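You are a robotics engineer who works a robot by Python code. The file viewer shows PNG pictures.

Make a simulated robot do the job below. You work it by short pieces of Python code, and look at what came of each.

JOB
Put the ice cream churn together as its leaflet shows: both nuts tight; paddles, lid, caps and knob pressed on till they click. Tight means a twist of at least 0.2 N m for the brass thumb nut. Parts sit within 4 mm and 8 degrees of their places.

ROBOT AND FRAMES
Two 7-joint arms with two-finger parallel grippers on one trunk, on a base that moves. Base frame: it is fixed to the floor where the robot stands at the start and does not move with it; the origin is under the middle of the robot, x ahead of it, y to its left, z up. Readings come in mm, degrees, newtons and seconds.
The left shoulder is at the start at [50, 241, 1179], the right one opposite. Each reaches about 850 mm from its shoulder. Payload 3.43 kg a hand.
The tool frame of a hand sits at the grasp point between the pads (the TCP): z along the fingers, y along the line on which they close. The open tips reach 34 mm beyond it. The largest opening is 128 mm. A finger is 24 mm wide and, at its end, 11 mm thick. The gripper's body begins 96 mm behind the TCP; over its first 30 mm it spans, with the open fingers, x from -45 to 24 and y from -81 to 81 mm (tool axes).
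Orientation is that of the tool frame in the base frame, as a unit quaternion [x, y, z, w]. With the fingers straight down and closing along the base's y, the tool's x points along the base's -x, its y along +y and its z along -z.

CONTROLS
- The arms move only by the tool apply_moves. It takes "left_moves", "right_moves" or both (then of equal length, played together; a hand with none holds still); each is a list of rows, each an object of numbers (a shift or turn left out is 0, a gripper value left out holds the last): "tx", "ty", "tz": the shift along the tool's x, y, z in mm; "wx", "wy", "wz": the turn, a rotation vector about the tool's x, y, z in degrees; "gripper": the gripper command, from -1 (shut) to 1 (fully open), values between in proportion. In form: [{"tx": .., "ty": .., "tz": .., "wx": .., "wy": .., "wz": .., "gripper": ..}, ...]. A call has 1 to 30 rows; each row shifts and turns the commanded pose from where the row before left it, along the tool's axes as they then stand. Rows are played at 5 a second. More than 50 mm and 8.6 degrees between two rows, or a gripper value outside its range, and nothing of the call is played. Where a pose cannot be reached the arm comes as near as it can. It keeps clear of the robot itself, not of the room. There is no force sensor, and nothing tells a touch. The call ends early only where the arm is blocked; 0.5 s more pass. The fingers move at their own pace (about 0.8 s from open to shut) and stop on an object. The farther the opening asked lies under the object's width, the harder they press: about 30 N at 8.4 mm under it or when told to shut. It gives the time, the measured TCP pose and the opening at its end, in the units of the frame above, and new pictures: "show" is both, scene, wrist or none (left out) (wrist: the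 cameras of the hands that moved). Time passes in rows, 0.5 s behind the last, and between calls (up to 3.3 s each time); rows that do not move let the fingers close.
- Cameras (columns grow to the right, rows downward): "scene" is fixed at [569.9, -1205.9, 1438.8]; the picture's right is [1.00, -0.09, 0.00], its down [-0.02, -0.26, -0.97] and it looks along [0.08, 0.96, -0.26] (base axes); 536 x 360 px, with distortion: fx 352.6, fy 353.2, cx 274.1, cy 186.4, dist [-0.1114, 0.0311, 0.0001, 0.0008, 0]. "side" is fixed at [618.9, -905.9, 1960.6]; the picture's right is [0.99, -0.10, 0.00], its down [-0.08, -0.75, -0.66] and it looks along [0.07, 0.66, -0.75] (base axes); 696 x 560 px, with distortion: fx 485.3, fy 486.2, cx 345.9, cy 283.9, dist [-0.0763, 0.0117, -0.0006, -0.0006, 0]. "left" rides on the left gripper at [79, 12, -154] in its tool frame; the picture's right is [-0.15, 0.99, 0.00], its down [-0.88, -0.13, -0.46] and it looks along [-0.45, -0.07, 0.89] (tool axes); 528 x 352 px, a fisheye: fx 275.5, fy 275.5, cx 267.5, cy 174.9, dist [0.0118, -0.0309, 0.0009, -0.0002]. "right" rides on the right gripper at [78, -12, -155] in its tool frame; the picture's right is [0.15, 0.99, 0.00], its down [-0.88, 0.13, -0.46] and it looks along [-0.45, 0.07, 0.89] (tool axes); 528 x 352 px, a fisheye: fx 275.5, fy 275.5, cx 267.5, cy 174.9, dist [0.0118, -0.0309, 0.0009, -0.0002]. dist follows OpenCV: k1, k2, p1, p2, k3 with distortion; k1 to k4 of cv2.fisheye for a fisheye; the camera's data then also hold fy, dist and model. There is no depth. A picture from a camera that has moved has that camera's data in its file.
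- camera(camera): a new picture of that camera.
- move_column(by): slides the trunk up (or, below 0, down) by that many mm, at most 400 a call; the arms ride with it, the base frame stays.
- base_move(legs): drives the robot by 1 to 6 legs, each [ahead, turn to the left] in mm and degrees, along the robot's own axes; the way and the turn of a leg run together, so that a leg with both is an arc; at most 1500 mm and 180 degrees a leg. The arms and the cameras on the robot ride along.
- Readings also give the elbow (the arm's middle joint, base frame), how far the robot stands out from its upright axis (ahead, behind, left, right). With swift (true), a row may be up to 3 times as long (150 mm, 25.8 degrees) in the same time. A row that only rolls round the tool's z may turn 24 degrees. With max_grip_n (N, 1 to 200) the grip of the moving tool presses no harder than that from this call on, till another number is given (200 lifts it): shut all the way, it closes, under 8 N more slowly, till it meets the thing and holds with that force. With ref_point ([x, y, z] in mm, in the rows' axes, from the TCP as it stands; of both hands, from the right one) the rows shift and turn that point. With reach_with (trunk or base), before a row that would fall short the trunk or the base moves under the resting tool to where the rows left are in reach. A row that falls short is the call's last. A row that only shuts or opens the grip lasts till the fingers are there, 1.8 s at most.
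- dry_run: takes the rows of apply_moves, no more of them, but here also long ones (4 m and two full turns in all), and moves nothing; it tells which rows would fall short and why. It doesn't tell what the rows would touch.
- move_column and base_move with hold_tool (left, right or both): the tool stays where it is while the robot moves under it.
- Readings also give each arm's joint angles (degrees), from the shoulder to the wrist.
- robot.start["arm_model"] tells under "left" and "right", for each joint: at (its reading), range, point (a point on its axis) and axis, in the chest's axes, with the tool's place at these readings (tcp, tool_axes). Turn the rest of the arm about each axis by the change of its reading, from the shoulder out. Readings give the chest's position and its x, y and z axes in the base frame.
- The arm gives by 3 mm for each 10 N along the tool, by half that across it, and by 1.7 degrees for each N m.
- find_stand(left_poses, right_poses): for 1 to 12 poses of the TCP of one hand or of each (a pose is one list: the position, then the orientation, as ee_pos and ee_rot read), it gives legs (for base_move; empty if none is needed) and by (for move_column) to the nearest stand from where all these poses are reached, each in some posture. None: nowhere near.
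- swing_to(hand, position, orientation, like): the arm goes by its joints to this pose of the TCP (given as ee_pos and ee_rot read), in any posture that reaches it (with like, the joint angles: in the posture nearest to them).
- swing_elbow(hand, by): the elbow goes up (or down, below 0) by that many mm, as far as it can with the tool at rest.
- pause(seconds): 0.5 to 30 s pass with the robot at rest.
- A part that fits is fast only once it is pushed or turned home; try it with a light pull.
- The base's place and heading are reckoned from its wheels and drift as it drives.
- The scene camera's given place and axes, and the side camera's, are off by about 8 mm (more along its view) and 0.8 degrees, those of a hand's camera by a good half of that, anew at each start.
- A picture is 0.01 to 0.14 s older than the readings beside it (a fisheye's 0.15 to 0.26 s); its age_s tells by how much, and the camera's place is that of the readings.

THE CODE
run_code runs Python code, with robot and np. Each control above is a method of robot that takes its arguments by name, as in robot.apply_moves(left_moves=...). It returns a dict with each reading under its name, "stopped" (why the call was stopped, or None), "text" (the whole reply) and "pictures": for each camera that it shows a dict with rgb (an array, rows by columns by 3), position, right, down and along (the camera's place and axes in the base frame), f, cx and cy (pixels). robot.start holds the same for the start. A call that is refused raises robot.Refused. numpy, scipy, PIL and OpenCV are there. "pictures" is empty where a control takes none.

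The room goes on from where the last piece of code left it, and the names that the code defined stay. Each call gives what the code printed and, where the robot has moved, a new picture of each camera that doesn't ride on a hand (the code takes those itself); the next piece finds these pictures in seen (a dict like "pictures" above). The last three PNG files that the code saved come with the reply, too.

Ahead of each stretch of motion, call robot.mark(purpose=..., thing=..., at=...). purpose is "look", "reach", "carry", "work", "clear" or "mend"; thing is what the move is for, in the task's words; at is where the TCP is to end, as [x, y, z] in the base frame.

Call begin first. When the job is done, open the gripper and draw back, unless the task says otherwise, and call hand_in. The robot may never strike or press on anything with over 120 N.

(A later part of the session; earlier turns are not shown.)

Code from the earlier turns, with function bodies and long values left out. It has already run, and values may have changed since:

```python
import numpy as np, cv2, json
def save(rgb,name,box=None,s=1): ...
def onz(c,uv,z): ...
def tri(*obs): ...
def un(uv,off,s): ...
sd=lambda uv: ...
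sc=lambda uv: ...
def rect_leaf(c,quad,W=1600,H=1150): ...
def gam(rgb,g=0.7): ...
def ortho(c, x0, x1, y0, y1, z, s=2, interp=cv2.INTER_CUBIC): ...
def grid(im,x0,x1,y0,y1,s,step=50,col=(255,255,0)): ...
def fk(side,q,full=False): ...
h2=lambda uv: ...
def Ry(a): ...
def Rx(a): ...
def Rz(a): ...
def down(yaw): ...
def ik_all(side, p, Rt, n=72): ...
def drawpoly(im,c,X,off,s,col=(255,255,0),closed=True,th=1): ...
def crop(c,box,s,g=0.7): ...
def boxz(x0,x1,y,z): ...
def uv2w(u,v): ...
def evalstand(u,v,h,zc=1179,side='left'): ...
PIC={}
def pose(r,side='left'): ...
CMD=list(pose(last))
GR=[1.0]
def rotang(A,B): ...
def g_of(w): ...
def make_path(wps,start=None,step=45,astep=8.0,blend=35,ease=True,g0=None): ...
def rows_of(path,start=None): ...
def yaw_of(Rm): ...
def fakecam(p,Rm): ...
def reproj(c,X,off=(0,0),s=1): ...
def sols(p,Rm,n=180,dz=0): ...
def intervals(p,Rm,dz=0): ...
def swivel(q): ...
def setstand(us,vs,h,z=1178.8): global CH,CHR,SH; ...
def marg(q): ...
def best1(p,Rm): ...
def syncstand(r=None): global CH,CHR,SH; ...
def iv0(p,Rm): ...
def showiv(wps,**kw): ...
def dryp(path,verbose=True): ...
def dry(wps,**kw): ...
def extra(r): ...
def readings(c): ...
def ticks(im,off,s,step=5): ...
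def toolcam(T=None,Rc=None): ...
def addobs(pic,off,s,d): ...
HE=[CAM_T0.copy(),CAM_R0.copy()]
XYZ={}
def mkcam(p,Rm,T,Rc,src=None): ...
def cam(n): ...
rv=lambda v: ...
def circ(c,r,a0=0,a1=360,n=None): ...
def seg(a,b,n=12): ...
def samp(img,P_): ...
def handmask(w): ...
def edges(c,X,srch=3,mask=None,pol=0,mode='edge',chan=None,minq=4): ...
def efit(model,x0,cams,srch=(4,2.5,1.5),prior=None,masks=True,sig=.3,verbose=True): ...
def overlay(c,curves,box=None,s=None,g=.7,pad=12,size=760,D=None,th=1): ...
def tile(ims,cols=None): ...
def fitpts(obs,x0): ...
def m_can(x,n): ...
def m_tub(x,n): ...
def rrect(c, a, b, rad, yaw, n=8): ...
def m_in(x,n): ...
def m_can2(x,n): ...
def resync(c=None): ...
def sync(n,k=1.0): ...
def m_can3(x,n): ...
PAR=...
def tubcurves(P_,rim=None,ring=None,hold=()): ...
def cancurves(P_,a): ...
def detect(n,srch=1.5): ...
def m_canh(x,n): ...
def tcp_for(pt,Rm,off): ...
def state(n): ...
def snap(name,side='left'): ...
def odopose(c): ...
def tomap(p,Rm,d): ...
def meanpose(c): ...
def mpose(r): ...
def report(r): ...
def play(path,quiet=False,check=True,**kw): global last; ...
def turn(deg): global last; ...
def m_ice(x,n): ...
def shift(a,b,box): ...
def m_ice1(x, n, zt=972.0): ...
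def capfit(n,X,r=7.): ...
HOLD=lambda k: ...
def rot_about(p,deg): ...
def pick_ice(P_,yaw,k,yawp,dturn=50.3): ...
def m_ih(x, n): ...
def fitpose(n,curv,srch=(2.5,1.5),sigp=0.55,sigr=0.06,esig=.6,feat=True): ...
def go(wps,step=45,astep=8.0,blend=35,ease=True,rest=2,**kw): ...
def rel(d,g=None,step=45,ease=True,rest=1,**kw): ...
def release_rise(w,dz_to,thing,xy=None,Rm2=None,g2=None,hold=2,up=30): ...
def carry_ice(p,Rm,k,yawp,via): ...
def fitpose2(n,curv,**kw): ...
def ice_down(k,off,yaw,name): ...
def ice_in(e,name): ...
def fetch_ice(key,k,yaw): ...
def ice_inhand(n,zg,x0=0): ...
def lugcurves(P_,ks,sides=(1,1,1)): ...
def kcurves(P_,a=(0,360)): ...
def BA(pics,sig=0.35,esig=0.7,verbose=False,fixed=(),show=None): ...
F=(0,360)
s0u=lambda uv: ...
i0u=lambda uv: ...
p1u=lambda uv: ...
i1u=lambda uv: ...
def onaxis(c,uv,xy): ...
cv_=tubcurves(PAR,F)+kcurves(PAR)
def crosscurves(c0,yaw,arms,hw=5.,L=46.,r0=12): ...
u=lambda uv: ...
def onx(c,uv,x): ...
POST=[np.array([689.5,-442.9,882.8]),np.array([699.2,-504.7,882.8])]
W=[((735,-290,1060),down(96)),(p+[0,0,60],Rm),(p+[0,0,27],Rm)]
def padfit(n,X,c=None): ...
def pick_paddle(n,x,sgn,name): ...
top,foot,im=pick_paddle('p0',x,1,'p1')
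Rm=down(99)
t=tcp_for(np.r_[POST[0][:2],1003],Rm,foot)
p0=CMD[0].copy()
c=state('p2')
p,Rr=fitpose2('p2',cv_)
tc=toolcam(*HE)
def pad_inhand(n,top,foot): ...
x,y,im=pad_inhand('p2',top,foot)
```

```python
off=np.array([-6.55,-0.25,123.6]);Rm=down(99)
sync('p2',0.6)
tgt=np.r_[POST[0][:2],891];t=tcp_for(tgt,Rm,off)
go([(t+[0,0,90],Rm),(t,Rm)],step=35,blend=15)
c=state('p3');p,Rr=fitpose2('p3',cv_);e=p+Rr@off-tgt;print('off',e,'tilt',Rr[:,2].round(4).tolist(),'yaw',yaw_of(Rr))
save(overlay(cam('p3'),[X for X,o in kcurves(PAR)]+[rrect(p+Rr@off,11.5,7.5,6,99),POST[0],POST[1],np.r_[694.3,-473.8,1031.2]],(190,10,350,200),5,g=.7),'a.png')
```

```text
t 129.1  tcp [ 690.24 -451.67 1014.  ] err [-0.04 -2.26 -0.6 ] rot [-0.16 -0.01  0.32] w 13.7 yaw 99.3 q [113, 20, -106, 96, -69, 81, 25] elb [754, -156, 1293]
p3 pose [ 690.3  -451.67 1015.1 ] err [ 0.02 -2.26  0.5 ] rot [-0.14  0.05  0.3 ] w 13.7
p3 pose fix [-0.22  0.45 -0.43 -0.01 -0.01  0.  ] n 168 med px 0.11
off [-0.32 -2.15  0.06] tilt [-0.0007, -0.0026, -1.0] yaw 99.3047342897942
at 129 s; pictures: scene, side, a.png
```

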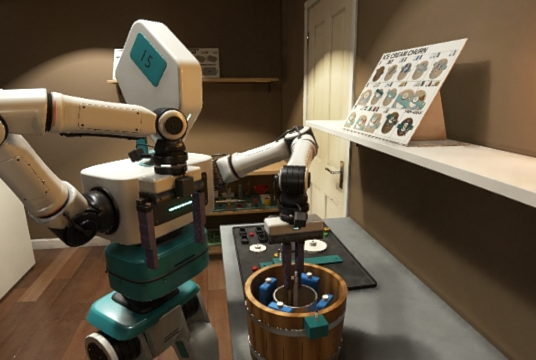

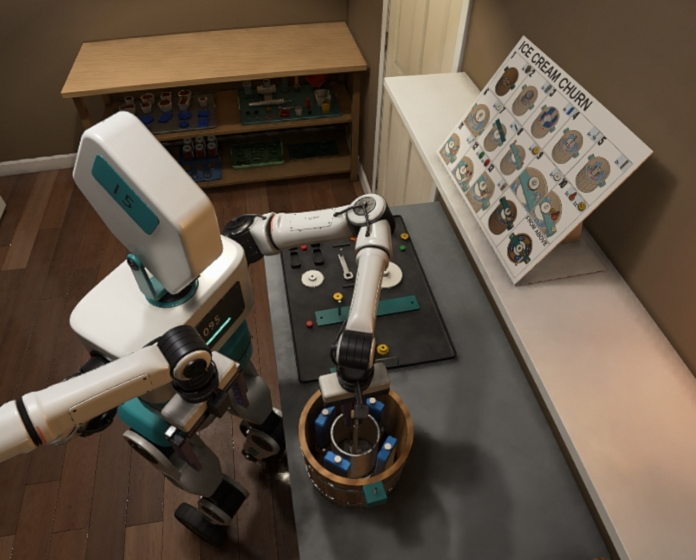

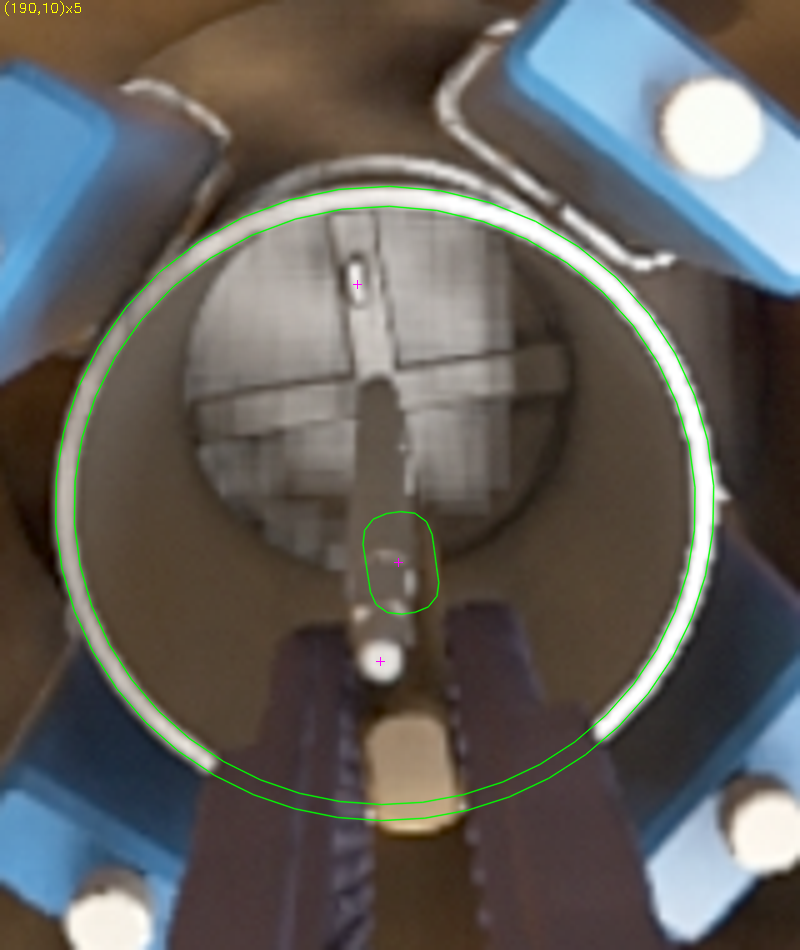

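```python
p0=CMD[0].copy();d=np.array([-e[0],-e[1],0])
go([(p0+d+[0,0,-3],Rm),(p0+d+[0,0,-17],Rm)],step=4.5,blend=0,rest=2)
def chk(n,cv=None,o=None):
    c=state(n);p,Rr=fitpose2(n,cv or cv_);f=p+Rr@(off if o is None else o);print('   part point',f,'| true-cmd',p-CMD[0]);return f
f=chk('p4')
save(overlay(cam('p4'),[X for X,o in kcurves(PAR)]+[POST[1],np.r_[694.3,-473.8,1031.2]],(190,10,350,200),4,g=.7),'a.png')
```

```text
t 130.8  tcp [ 691.65 -447.97  998.3 ] err [ 1.05 -0.71  0.7 ] rot [-0.09  0.07  0.32] w 13.7 yaw 99.3 q [112, 20, -108, 98, -70, 78, 26] elb [753, -154, 1288]
p4 pose [ 691.93 -447.92  997.91] err [ 1.33 -0.65  0.31] rot [-0.1   0.03  0.25] w 13.7
p4 pose fix [-0.45  0.46 -0.43  0.   -0.02  0.  ] n 163 med px 0.10
   part point [ 690.67 -441.17  873.87] | true-cmd [ 0.88 -0.2  -0.12]
at 131 s; pictures: scene, side, a.png
```

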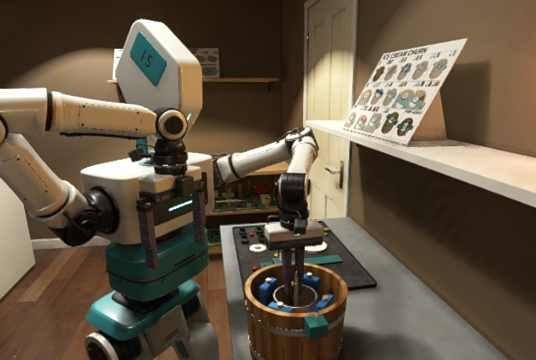

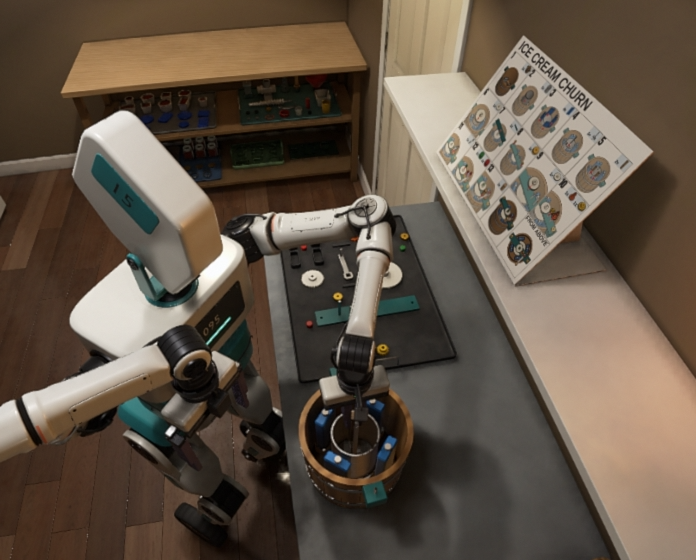

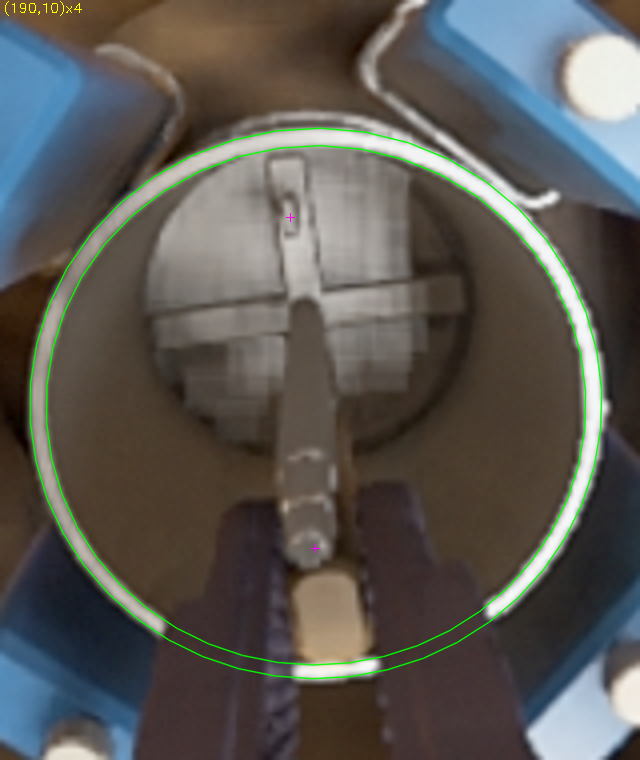

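```python
p0=CMD[0].copy()
go([(p0+[-0.9,-1.2,-8],Rm),(p0+[-0.9,-1.2,-35],Rm)],step=9,blend=0,rest=2)
f=chk('p5')
save(overlay(cam('p5'),[X for X,o in kcurves(PAR)]+[POST[1],np.r_[694.3,-473.8,1031.2]],(170,10,370,230),3.5,g=.7),'a.png')
```

```text
t 132.5  tcp [ 689.65 -448.56  965.1 ] err [-0.05 -0.1   2.5 ] rot [-0.09  0.07  0.32] w 13.7 yaw 99.3 q [109, 20, -110, 98, -73, 75, 27] elb [759, -164, 1272]
p5 pose [ 690.15 -449.25  964.42] err [ 0.45 -0.78  1.82] rot [-0.07  0.08  0.25] w 13.7
p5 pose fix [-0.55  0.06 -0.57  0.   -0.02  0.  ] n 142 med px 0.11
   part point [ 688.66 -442.84  840.25] | true-cmd [-0.1  -0.72  1.25]
at 133 s; pictures: scene, side, a.png
```

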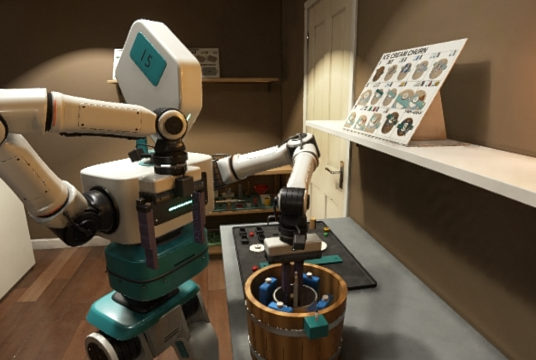

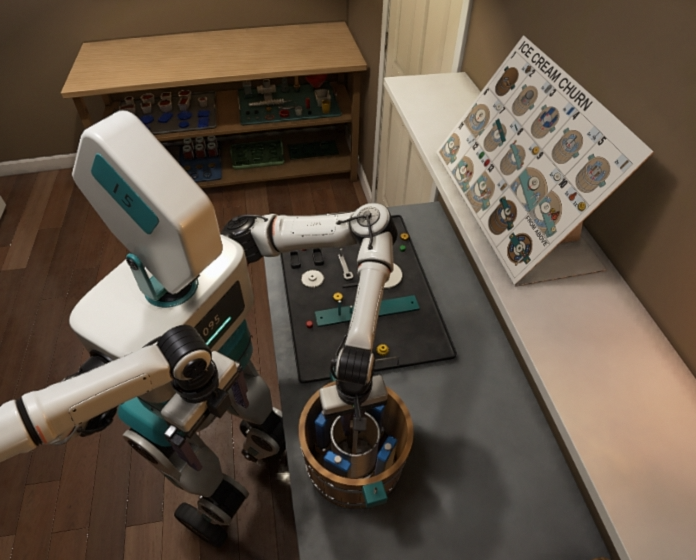

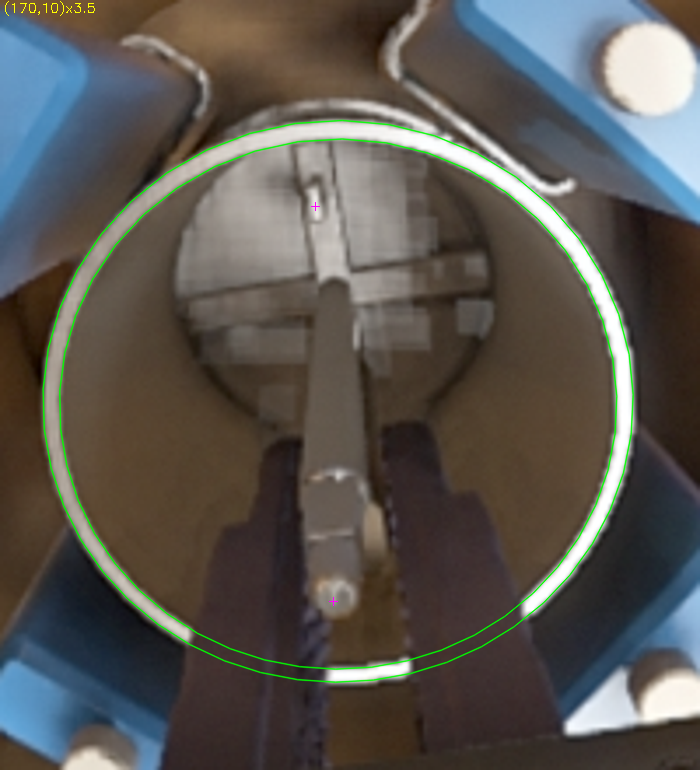

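```python
rel((0,0,-4),step=2,ease=False,rest=1);f=chk('p6')
rel((0,0,-4),step=2,ease=False,rest=1);f=chk('p7')
save(tile([crop(PIC[n],(245,120,300,200),8,.6) for n in('p5','p6','p7')]),'a.png')
```

```text
t 133.2  tcp [ 689.55 -448.66  965.  ] err [-0.15 -0.2   6.4 ] rot [0.07 0.09 0.32] w 13.7 yaw 99.3 q [109, 20, -110, 98, -73, 75, 27] elb [762, -159, 1272]
p6 pose [ 689.92 -449.16  964.14] err [ 0.22 -0.7   5.54] rot [0.03 0.07 0.25] w 13.7
p6 pose fix [-0.69 -0.11 -0.29 -0.01 -0.1   0.  ] n 143 med px 0.15
   part point [ 688.5  -442.72  840.25] | true-cmd [-0.47 -0.81  5.25]
t 133.9  tcp [ 689.45 -448.86  965.  ] err [-0.25 -0.4  10.4 ] rot [0.   0.   0.32] w 13.7 yaw 99.3 q [109, 19, -110, 98, -73, 75, 27] elb [759, -160, 1271]
p7 pose [ 689.63 -449.37  964.16] err [-0.07 -0.9   9.56] rot [-0.05 -0.    0.28] w 13.7
p7 pose fix [-0.48 -0.1  -0.42  0.   -0.07  0.  ] n 143 med px 0.11
   part point [ 688.49 -443.06  840.14] | true-cmd [-0.55 -1.    9.15]
at 134 s; pictures: scene, side, a.png
```

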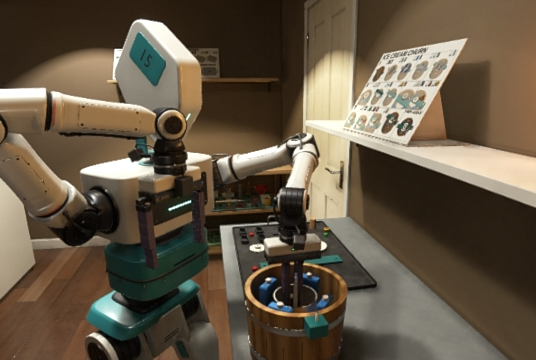

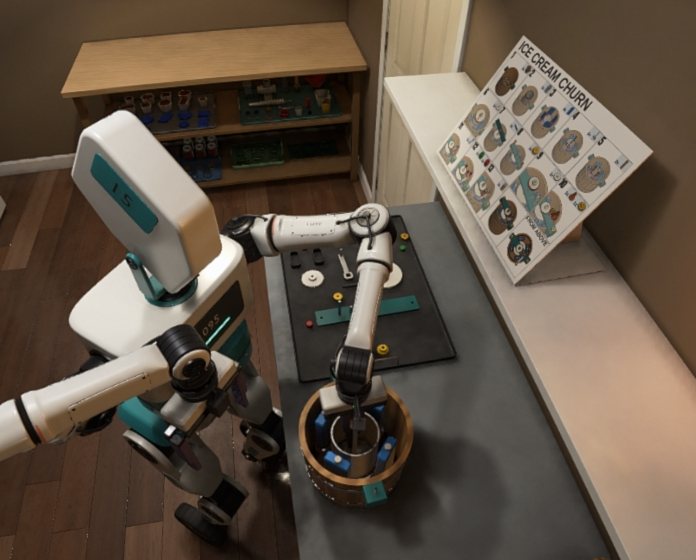

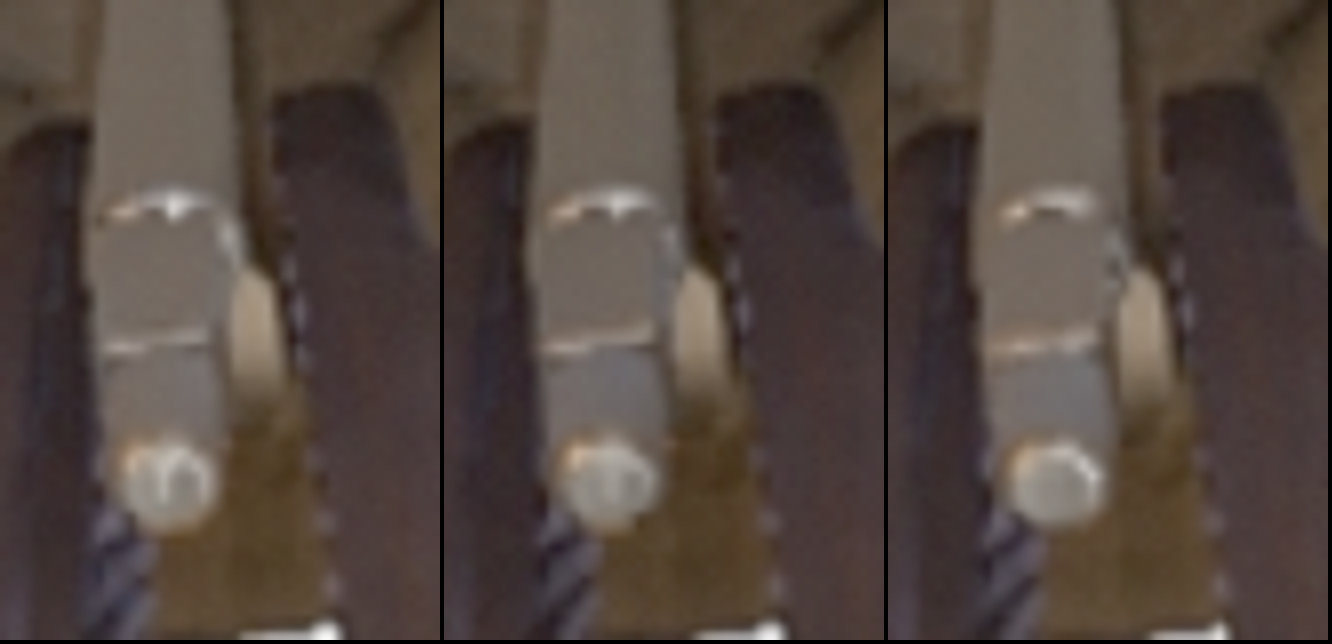

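```python
robot.mark(purpose='work',thing='paddle',at=[690,-449,967])
rel((0,0,12.5),step=5,ease=False,rest=2);f=chk('p8')
save(tile([crop(PIC[n],(245,120,300,200),8,.6) for n in('p7','p8')]),'a.png')
print(shift(PIC['p7']['rgb'],PIC['p8']['rgb'],(256,140,272,188)))
```

```text
t 135.0  tcp [ 691.55 -449.37  968.6 ] err [ 1.85 -0.91  1.5 ] rot [-0.16 -0.01  0.32] w 13.7 yaw 99.3 q [110, 20, -109, 98, -73, 76, 27] elb [760, -158, 1271]
p8 pose [ 691.04 -449.39  967.95] err [ 1.34 -0.93  0.85] rot [-0.15  0.01  0.28] w 13.7
p8 pose fix [-0.32  0.12 -0.57 -0.01 -0.03  0.  ] n 143 med px 0.11
   part point [ 689.98 -443.12  843.76] | true-cmd [ 1.03 -0.81  0.28]
[-0.21 -0.86]
at 135 s; pictures: scene, side, a.png
```

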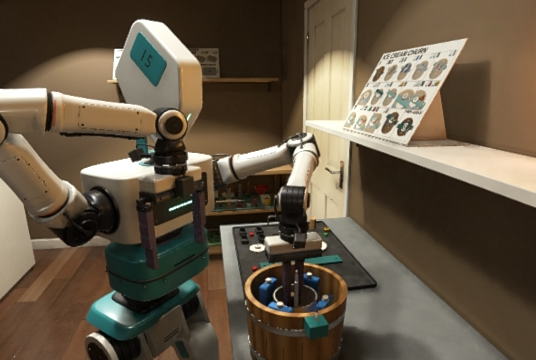

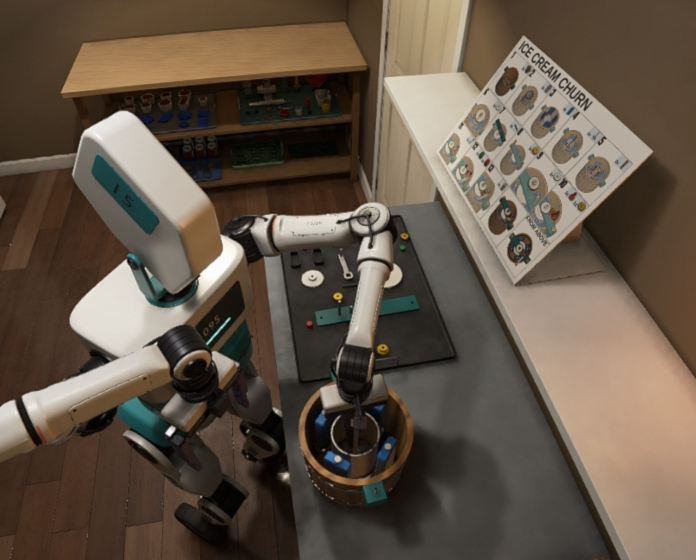

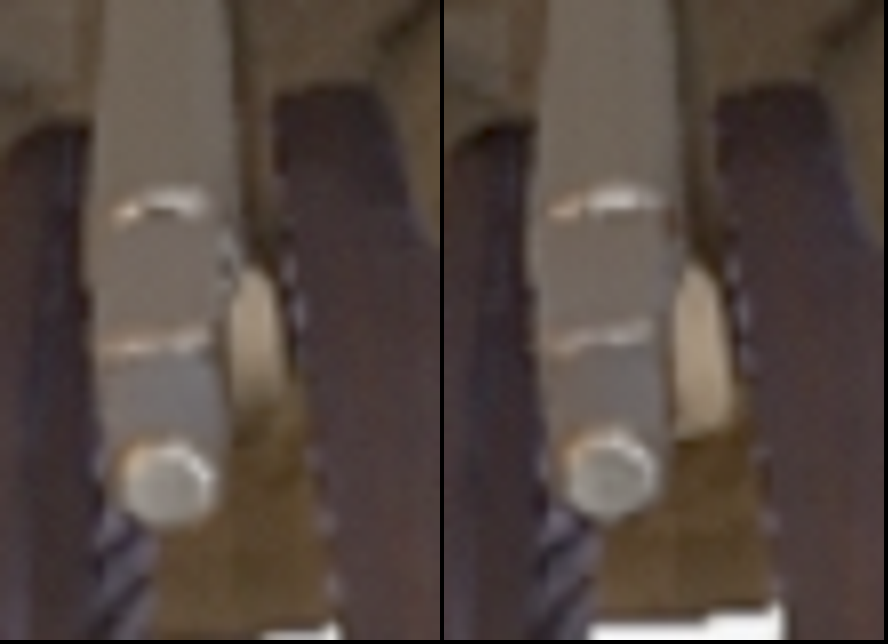

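```python
p0=CMD[0].copy();play([(p0+[-.6,0,-2.5],Rm,GR[0]),(p0+[-.6,0,-4.3],Rm,GR[0]),(p0+[-.6,0,-4.3],Rm,GR[0])],quiet=True)
def release_rise(w,dz_to,thing,xy=None,Rm2=None,g2=None,hold=2,up=30,rest=0,more=()):
    p0=CMD[0].copy();Rm=CMD[1].copy();t=np.r_[p0[:2] if xy is None else xy,dz_to]
    robot.mark(purpose='clear',thing=thing,at=[float(v) for v in t])
    pre=[(p0,Rm,g_of(w))]+[(p0+[0,0,1.],Rm,g_of(w))]*(hold-1)
    wps=[(p0+[0,0,up],Rm,g_of(w))]+list(more)+[(t,Rm if Rm2 is None else Rm2,g2)]
    path=make_path(wps,start=pre[-1][:2],g0=g_of(w),blend=15)
    return play(pre+path+[path[-1]]*rest)
release_rise(22,1078,'paddle',xy=(690,-415),up=70,rest=2)
c=state('p9');fitpose2('p9',cv_);c=cam('p9')
save(overlay(c,[POST[1],np.r_[694.3,-473.8,1031.2],rrect(np.r_[POST[0][:2],948.2],9.3,6,4.8,99)],(200,0,330,125),8,g=.8),'a.png')
```

```text
t 138.2  tcp [ 691.05 -415.77 1079.8 ] err [ 1.05 -0.77  1.8 ] rot [-0.16 -0.01  0.32] w 21.9 yaw 99.3 q [120, 26, -102, 100, -63, 87, 24] elb [749, -117, 1322]
p9 pose [ 691.04 -416.04 1079.81] err [ 1.04 -1.04  1.81] rot [-0.15  0.04  0.26] w 21.9
p9 pose fix [-0.8  -0.52  0.54  0.01 -0.06  0.  ] n 194 med px 0.20
at 138 s; pictures: scene, side, a.png
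```

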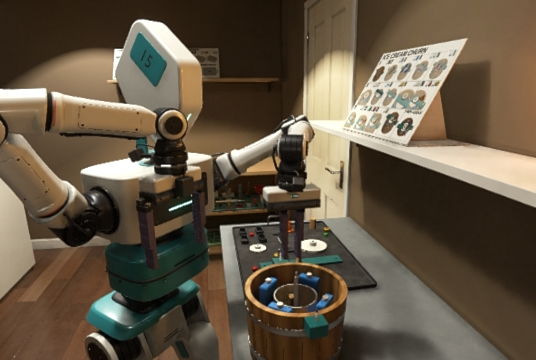

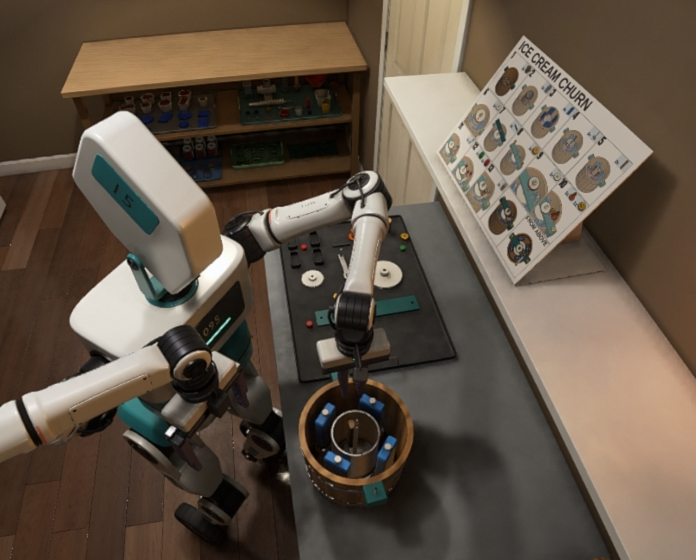

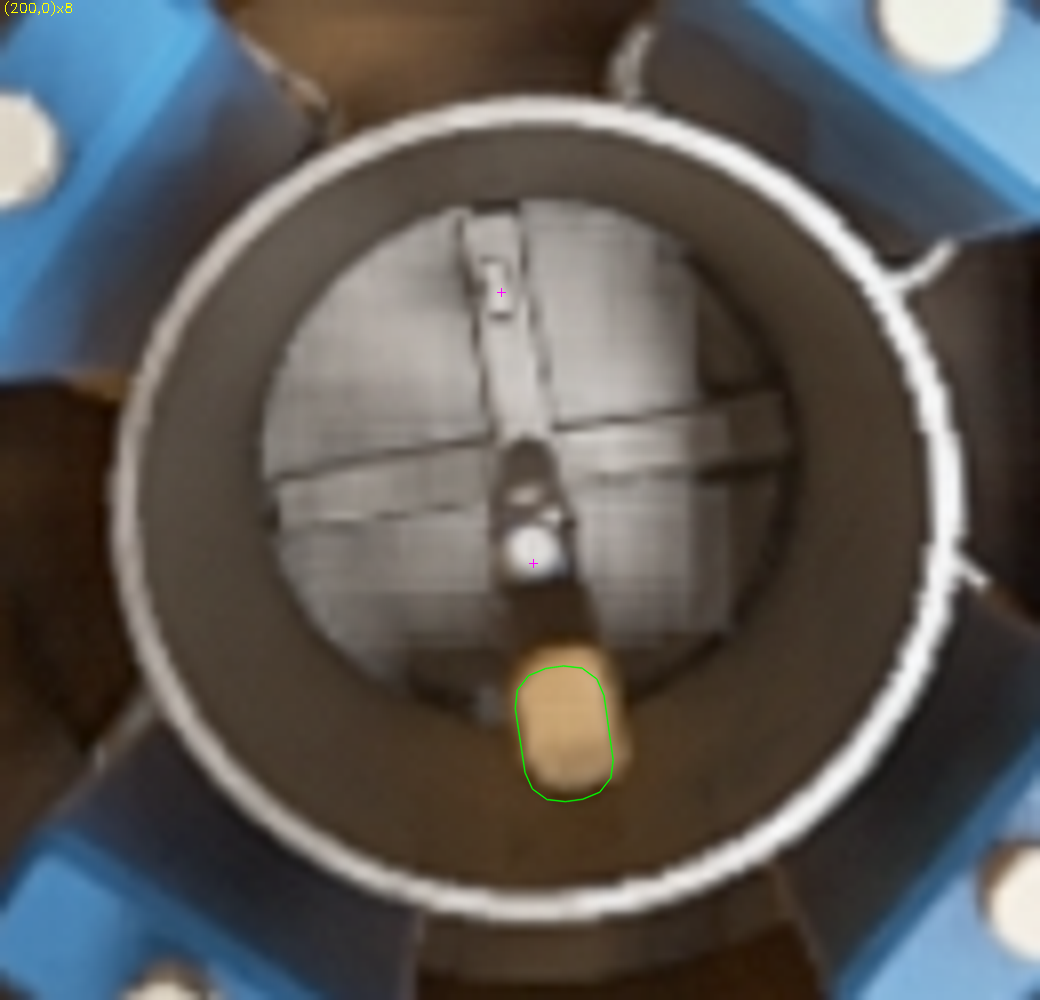

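```python
fitpose2('p9',tubcurves(PAR,F));c=cam('p9');u=lambda uv:un(uv,(200,0),8)
def kfit(n):
    x=efit(lambda x,n_:kcurves(dict(PAR,kx=x[0],ky=x[1])),[PAR['kx'],PAR['ky']],{n:cam(n)},srch=(2.5,1.5));PAR['kx'],PAR['ky']=x;return x
kfit('p9');cv_=tubcurves(PAR,F)+kcurves(PAR)
pb,tp,pa=onz(c,u((497,288)),882.8),onz(c,u((534,551)),1031.2),onz(c,u((571,718)),948.2);print(pb,tp,pa,np.linalg.norm((pb-tp)[:2]),np.linalg.norm((pa-tp)[:2]),np.degrees(np.arctan2(*(pa-pb)[1::-1])))
sync('p9',.6)
Rm=down(94);p=XYZ['padA']+[-.4,-.6,0]-Rm[:,0]*4.5;p[2]=945
robot.mark(purpose='reach',thing='paddle',at=p.tolist())
go([((735,-270,1050),down(96),g_of(30)),(p+[0,0,60],Rm),(p+[0,0,27],Rm)],blend=25)
c=state('q0')
def padfit(n,X,c=None):
    c=c or cam(n);f=lambda x,n_:[(rrect((x[0],x[1],X[2]),x[2],x[3],4.8,94,n=4),dict(chan=(.3,.4,.5),pol=1))]
    x=efit(f,[X[0],X[1],9.3,6.3],{'x':c},srch=(4,2,1.2),prior=[5,5,.5,.5])
    return x,overlay(c,[f(x,0)[0][0]],size=400,pad=25,D=efit.D['x'])
x,im=padfit('q0',XYZ['padA']);save(im,'a.png')
```

```text
p9 pose fix [-0.32 -0.41  0.53 -0.   -0.   -0.  ] n 104 med px 0.10
fit [ 694.09 -474.34] +- [0.05 0.05] n 90 med px 0.10
[ 700.12 -505.2   882.8 ] [ 694.63 -474.88 1031.2 ] [ 688.91 -444.99  948.2 ] 30.805930443224618 30.439023187334268 100.54159117999389
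t 140.4  tcp [ 757.5  -133.47  971.2 ] err [ 1.37 -0.31 -0.8 ] rot [ 0.25 -0.07 -0.04] w 30.0 yaw 94.0 q [116, 86, -110, 132, -86, 93, -6] elb [683, 161, 1189]
q0 pose [ 757.65 -132.89  971.16] err [ 1.51  0.27 -0.84] rot [ 0.21 -0.08 -0.01] w 30.0
fit [ 757.99 -138.05   10.5     6.23] +- [0.12 0.07 0.08 0.12] n 34 med px 0.15
at 140 s; pictures: scene, side, a.png
```

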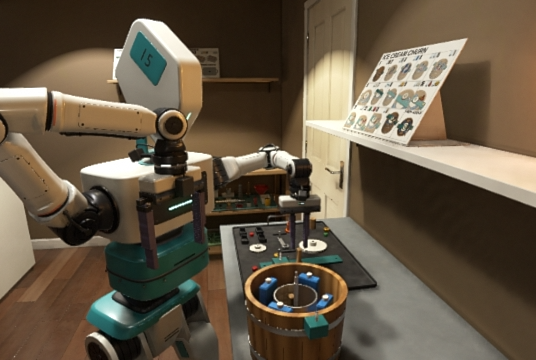

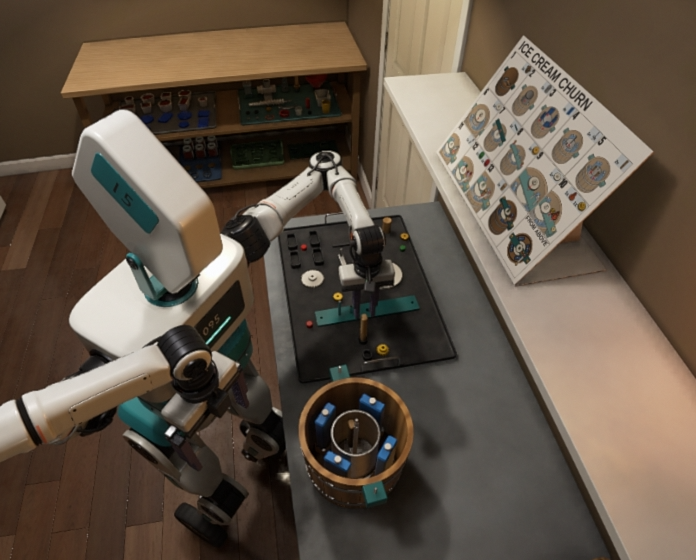

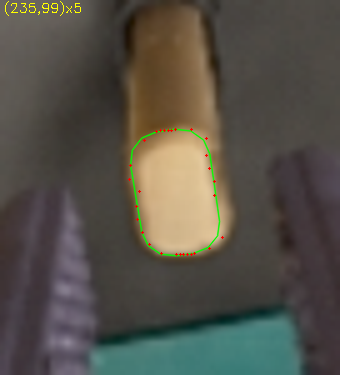

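```python
POST[1]=np.array([700.1,-505.2,882.8]);DASH=np.array([694.6,-474.9,1031.2]);DYAW=100.5
top,foot,im=pick_paddle('q0',[757.6,-137.5],-1,'q1')
top[1]=foot[1]=-.25
robot.mark(purpose='carry',thing='paddle',at=[699,-501,964])
Rm=down(DYAW);t=tcp_for(np.r_[POST[1][:2],1003],Rm,foot);p0=CMD[0].copy()
go([(p0+[0,0,45],CMD[1]),(p0+[5,-90,165],down(96)),(t+[45,110,32],Rm),(t+[32,5,25],Rm),(t,Rm)],blend=22)
c=state('q2');p,Rr=fitpose2('q2',cv_)
x,y,im=pad_inhand('q2',top+[.7,0,0],foot)
save(tile([im,overlay(cam('q2'),[X for X,o in kcurves(PAR)]+[POST[1],DASH],(190,30,350,230),4,g=.7)]),'a.png')
```

```text
t 142.6  tcp [ 757.21 -131.37  946.  ] err [ 1.44  1.91 -0.34] rot [ 0.33 -0.15 -0.04] w 13.7 yaw 94.0 q [112, 87, -112, 132, -89, 89, -6] elb [681, 162, 1186]
q1 pose [ 756.58 -131.87  946.  ] err [ 0.81  1.41 -0.34] rot [ 0.28 -0.17 -0.02] w 13.7
fit [ 756.45 -137.     10.31    6.47] +- [0.09 0.08 0.08 0.09] n 36 med px 0.17
top [ 5.19  0.54 15.68] foot [  5.68   0.9  123.67]
t 145.7  tcp [ 697.99 -499.99 1127.4 ] err [-0.82 -0.33  0.73] rot [-0.07 -0.09 -0.37] w 13.7 yaw 100.1 q [121, 10, -101, 74, -59, 93, 17] elb [713, -194, 1333]
q2 pose [ 698.39 -499.69 1126.81] err [-0.43 -0.03  0.14] rot [-0.1   0.01 -0.42] w 13.7
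q2 pose fix [ 0.13 -0.5  -0.02 -0.   -0.01  0.  ] n 199 med px 0.13
fit [ 4.29 -0.25  9.35  5.61] +- [0.07 0.06 0.07 0.07] n 37 med px 0.11
fit [ 5.49 -0.19  7.64] +- [0.16 0.08 0.08] n 28 med px 0.07
at 146 s; pictures: scene, side, a.png
```

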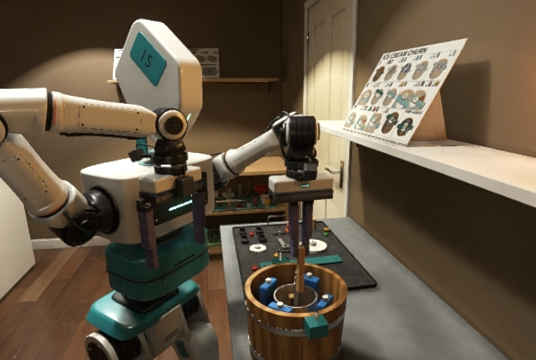

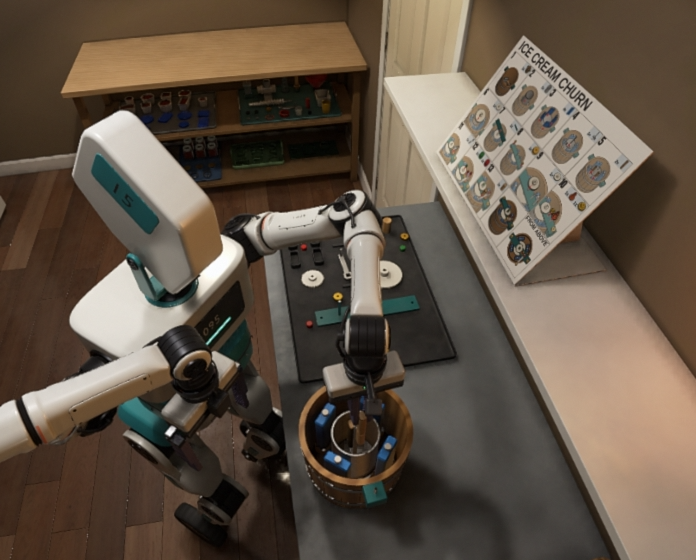

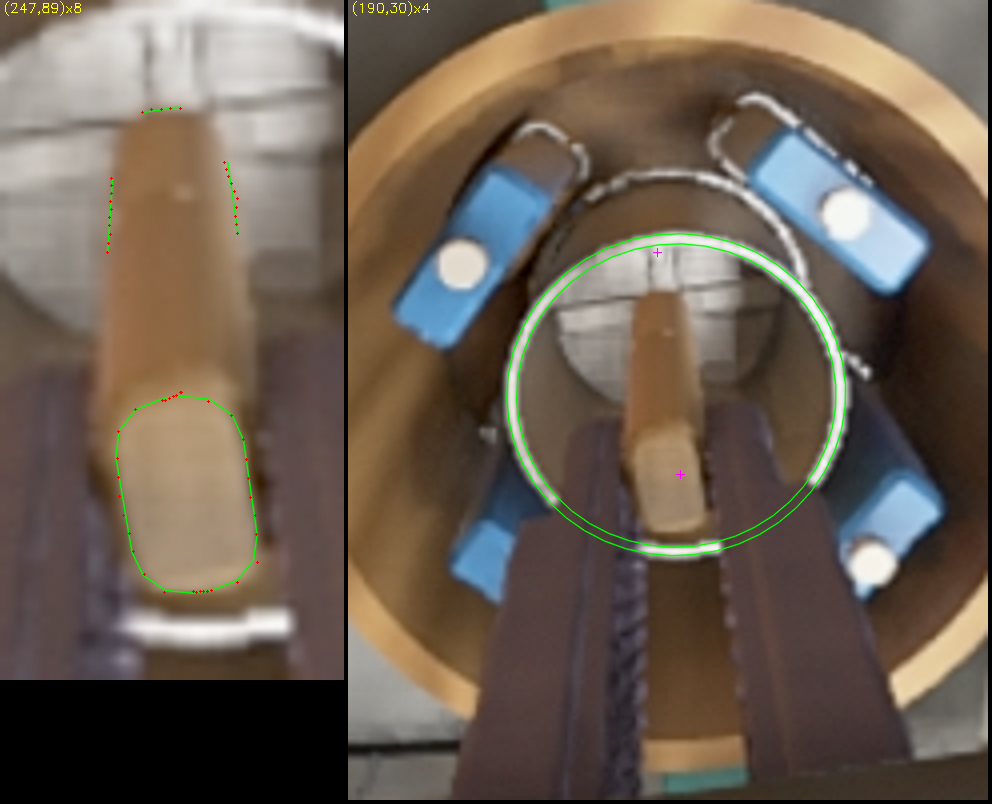

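```python
off=np.array([4.4,-0.22,123.7]);sync('q2',0.5)
tgt=np.r_[POST[1][:2],891];t=tcp_for(tgt,Rm,off)
go([(t+[0,0,90],Rm),(t,Rm)],step=35,blend=15)
f=chk('q3');e=f-tgt;print('off',e);assert np.abs(e).max()<4
p0=CMD[0].copy();d=np.array([-e[0],-e[1],0])*.7
go([(p0+d+[0,0,-3],Rm),(p0+d+[0,0,-17],Rm)],step=4.5,blend=0,rest=2)
f=chk('q4')
save(tile([overlay(cam(n),[X for X,o in kcurves(PAR)]+[DASH],(190,60,350,240),4,g=.7) for n in('q3','q4')]),'a.png')
```

```text
t 147.2  tcp [ 700.09 -500.9  1013.8 ] err [ 1.01  0.02 -0.9 ] rot [0.  0.  0.2] w 13.7 yaw 100.7 q [112, 11, -108, 82, -66, 81, 22] elb [738, -203, 1290]
q3 pose [ 699.65 -500.37 1013.63] err [ 0.57  0.54 -1.07] rot [0.01 0.06 0.09] w 13.7
q3 pose fix [-0.28 -0.9  -0.34 -0.   -0.01  0.  ] n 160 med px 0.12
   part point [ 700.3  -505.55  889.6 ] | true-cmd [ 0.28 -0.36 -1.4 ]
off [ 0.2  -0.35 -1.4 ]
t 148.9  tcp [ 699.8  -499.39  996.8 ] err [ 0.85  1.27 -0.9 ] rot [0.16 0.01 0.2 ] w 13.7 yaw 100.7 q [111, 11, -109, 83, -68, 79, 22] elb [742, -202, 1283]
q4 pose [ 700.14 -500.01  997.4 ] err [ 1.2   0.65 -0.3 ] rot [0.08 0.01 0.18] w 13.7
q4 pose fix [-0.54 -0.35 -0.64 -0.   -0.    0.  ] n 147 med px 0.11
   part point [ 700.62 -504.49  873.05] | true-cmd [ 0.66  0.3  -0.94]
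at 149 s; pictures: scene, side, a.png
```

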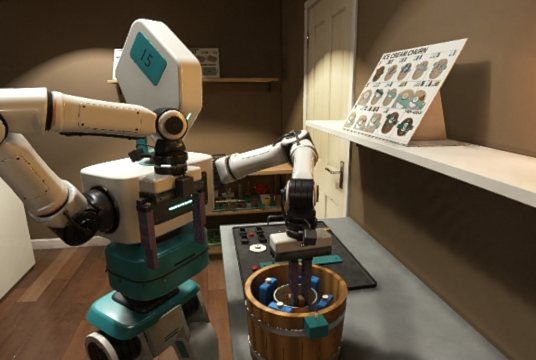

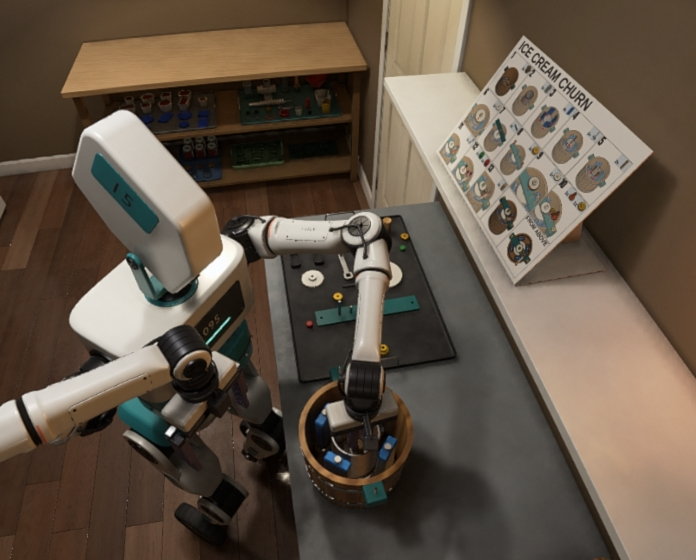

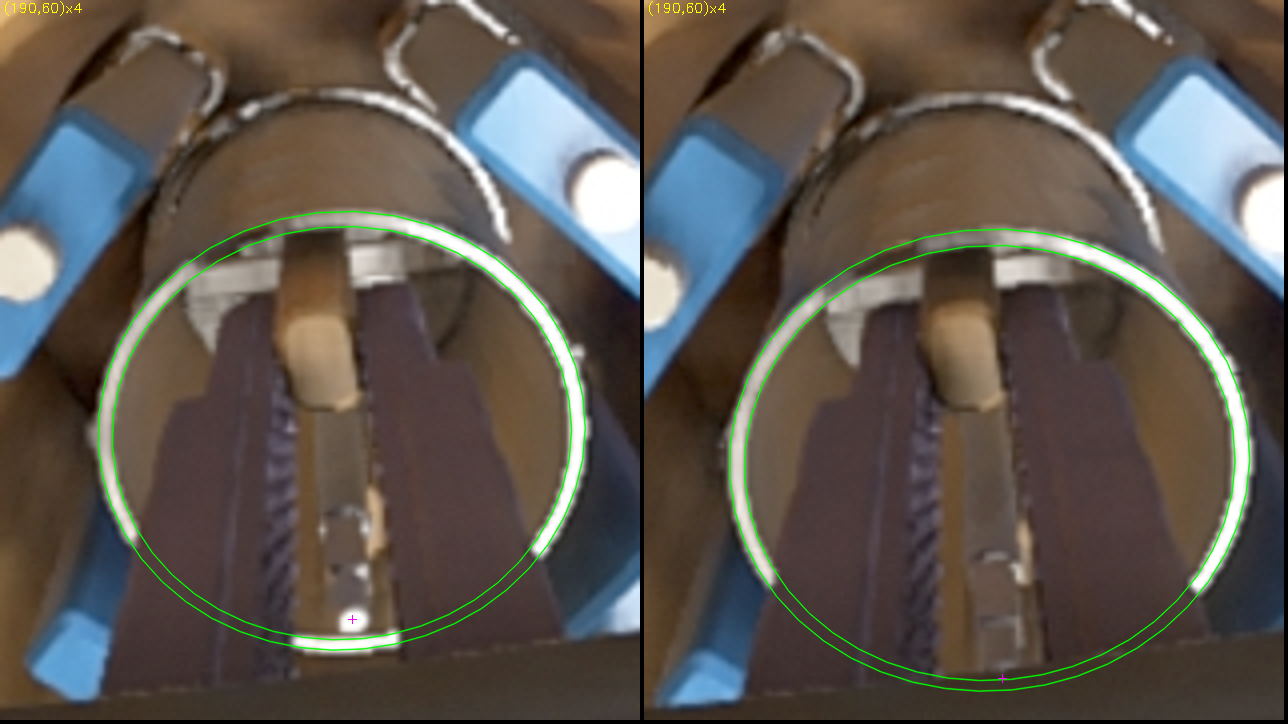

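```python
robot.mark(purpose='work',thing='paddle',at=[699,-500,964])
p0=CMD[0].copy()
path=make_path([(p0+[-.4,-.5,-8],Rm),(p0+[-.4,-.5,-31],Rm)],step=9,blend=0,ease=False)
path+=make_path([(p0+[-.4,-.5,-42.5],Rm)],start=path[-1][:2],step=3,ease=False)
play(path+[path[-1]]*2);f=chk('q5')
assert f[2]<842
rel((0,0,13),step=5,ease=False,rest=2);f=chk('q6')
save(tile([crop(PIC[n],(235,120,310,230),7,.6) for n in('q5','q6')]),'a.png')
```

```text
t 151.0  tcp [ 697.99 -500.19  964.1 ] err [-0.55  0.98  8.9 ] rot [-0.38 -0.28  0.2 ] w 13.7 yaw 100.7 q [108, 10, -110, 84, -70, 76, 23] elb [742, -207, 1268]
q5 pose [ 698.58 -501.12  964.66] err [0.04 0.05 9.46] rot [-0.36 -0.24  0.22] w 13.7
q5 pose fix [ 0.08 -0.29 -0.58 -0.01 -0.01 -0.  ] n 127 med px 0.10
   part point [ 700.23 -506.48  840.41] | true-cmd [ 0.12 -0.24  8.88]
t 152.1  tcp [ 699.39 -501.79  966.5 ] err [ 0.84 -0.63 -1.7 ] rot [0.  0.  0.2] w 13.7 yaw 100.7 q [108, 10, -110, 84, -70, 76, 23] elb [741, -206, 1266]
q6 pose [ 699.56 -501.93  966.47] err [ 1.02 -0.76 -1.73] rot [0.   0.01 0.05] w 13.7
q6 pose fix [-0.34 -0.08 -1.23 -0.01 -0.01 -0.  ] n 125 med px 0.11
   part point [ 700.24 -506.3   841.54] | true-cmd [ 0.68 -0.84 -2.96]
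at 152 s; pictures: scene, side, a.png
```

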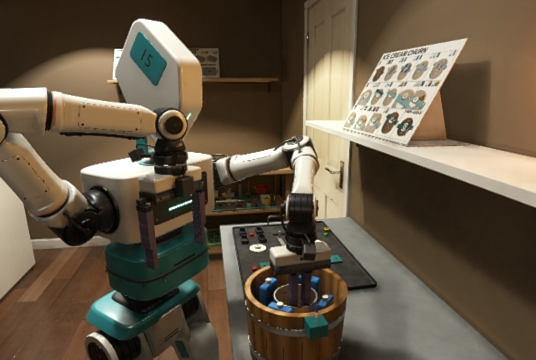

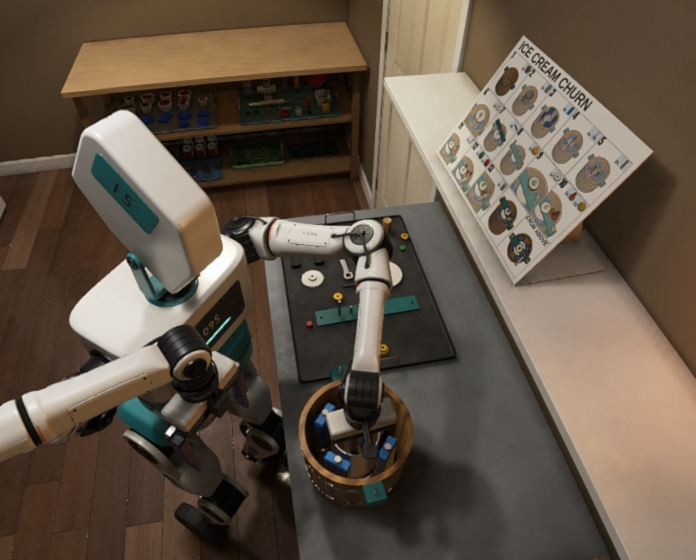

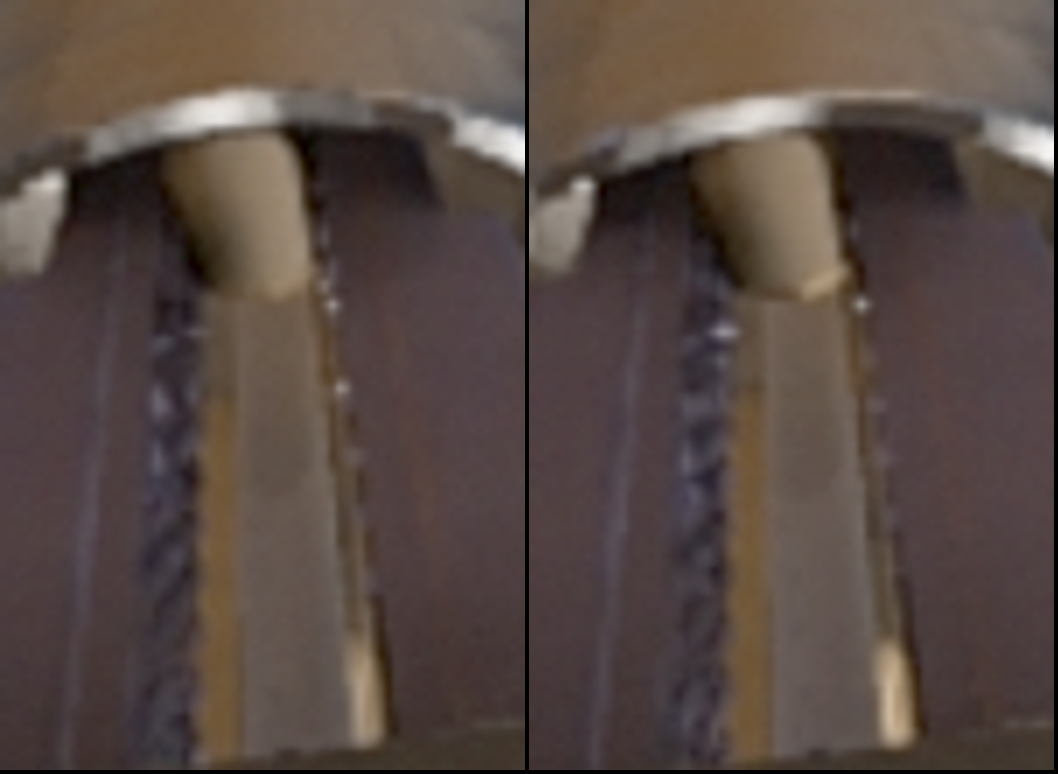

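```python
rel((0,0,3.5),step=4,ease=False,rest=2);f=chk('q7')
save(tile([crop(PIC[n],(235,120,310,230),7,.6) for n in('q5','q7')]),'a.png')
```

```text
t 152.8  tcp [ 698.69 -500.79  970.1 ] err [ 0.15  0.37 -1.6 ] rot [0.  0.  0.2] w 13.7 yaw 100.7 q [108, 11, -110, 84, -70, 76, 23] elb [740, -206, 1269]
q7 pose [ 699.12 -501.34  969.99] err [ 0.58 -0.17 -1.71] rot [-0.03 -0.01  0.11] w 13.7
q7 pose fix [ 0.09  0.35 -0.11 -0.01 -0.   -0.  ] n 131 med px 0.11
   part point [ 700.28 -505.36  846.18] | true-cmd [ 0.67  0.18 -1.83]
at 153 s; pictures: scene, side, a.png
```

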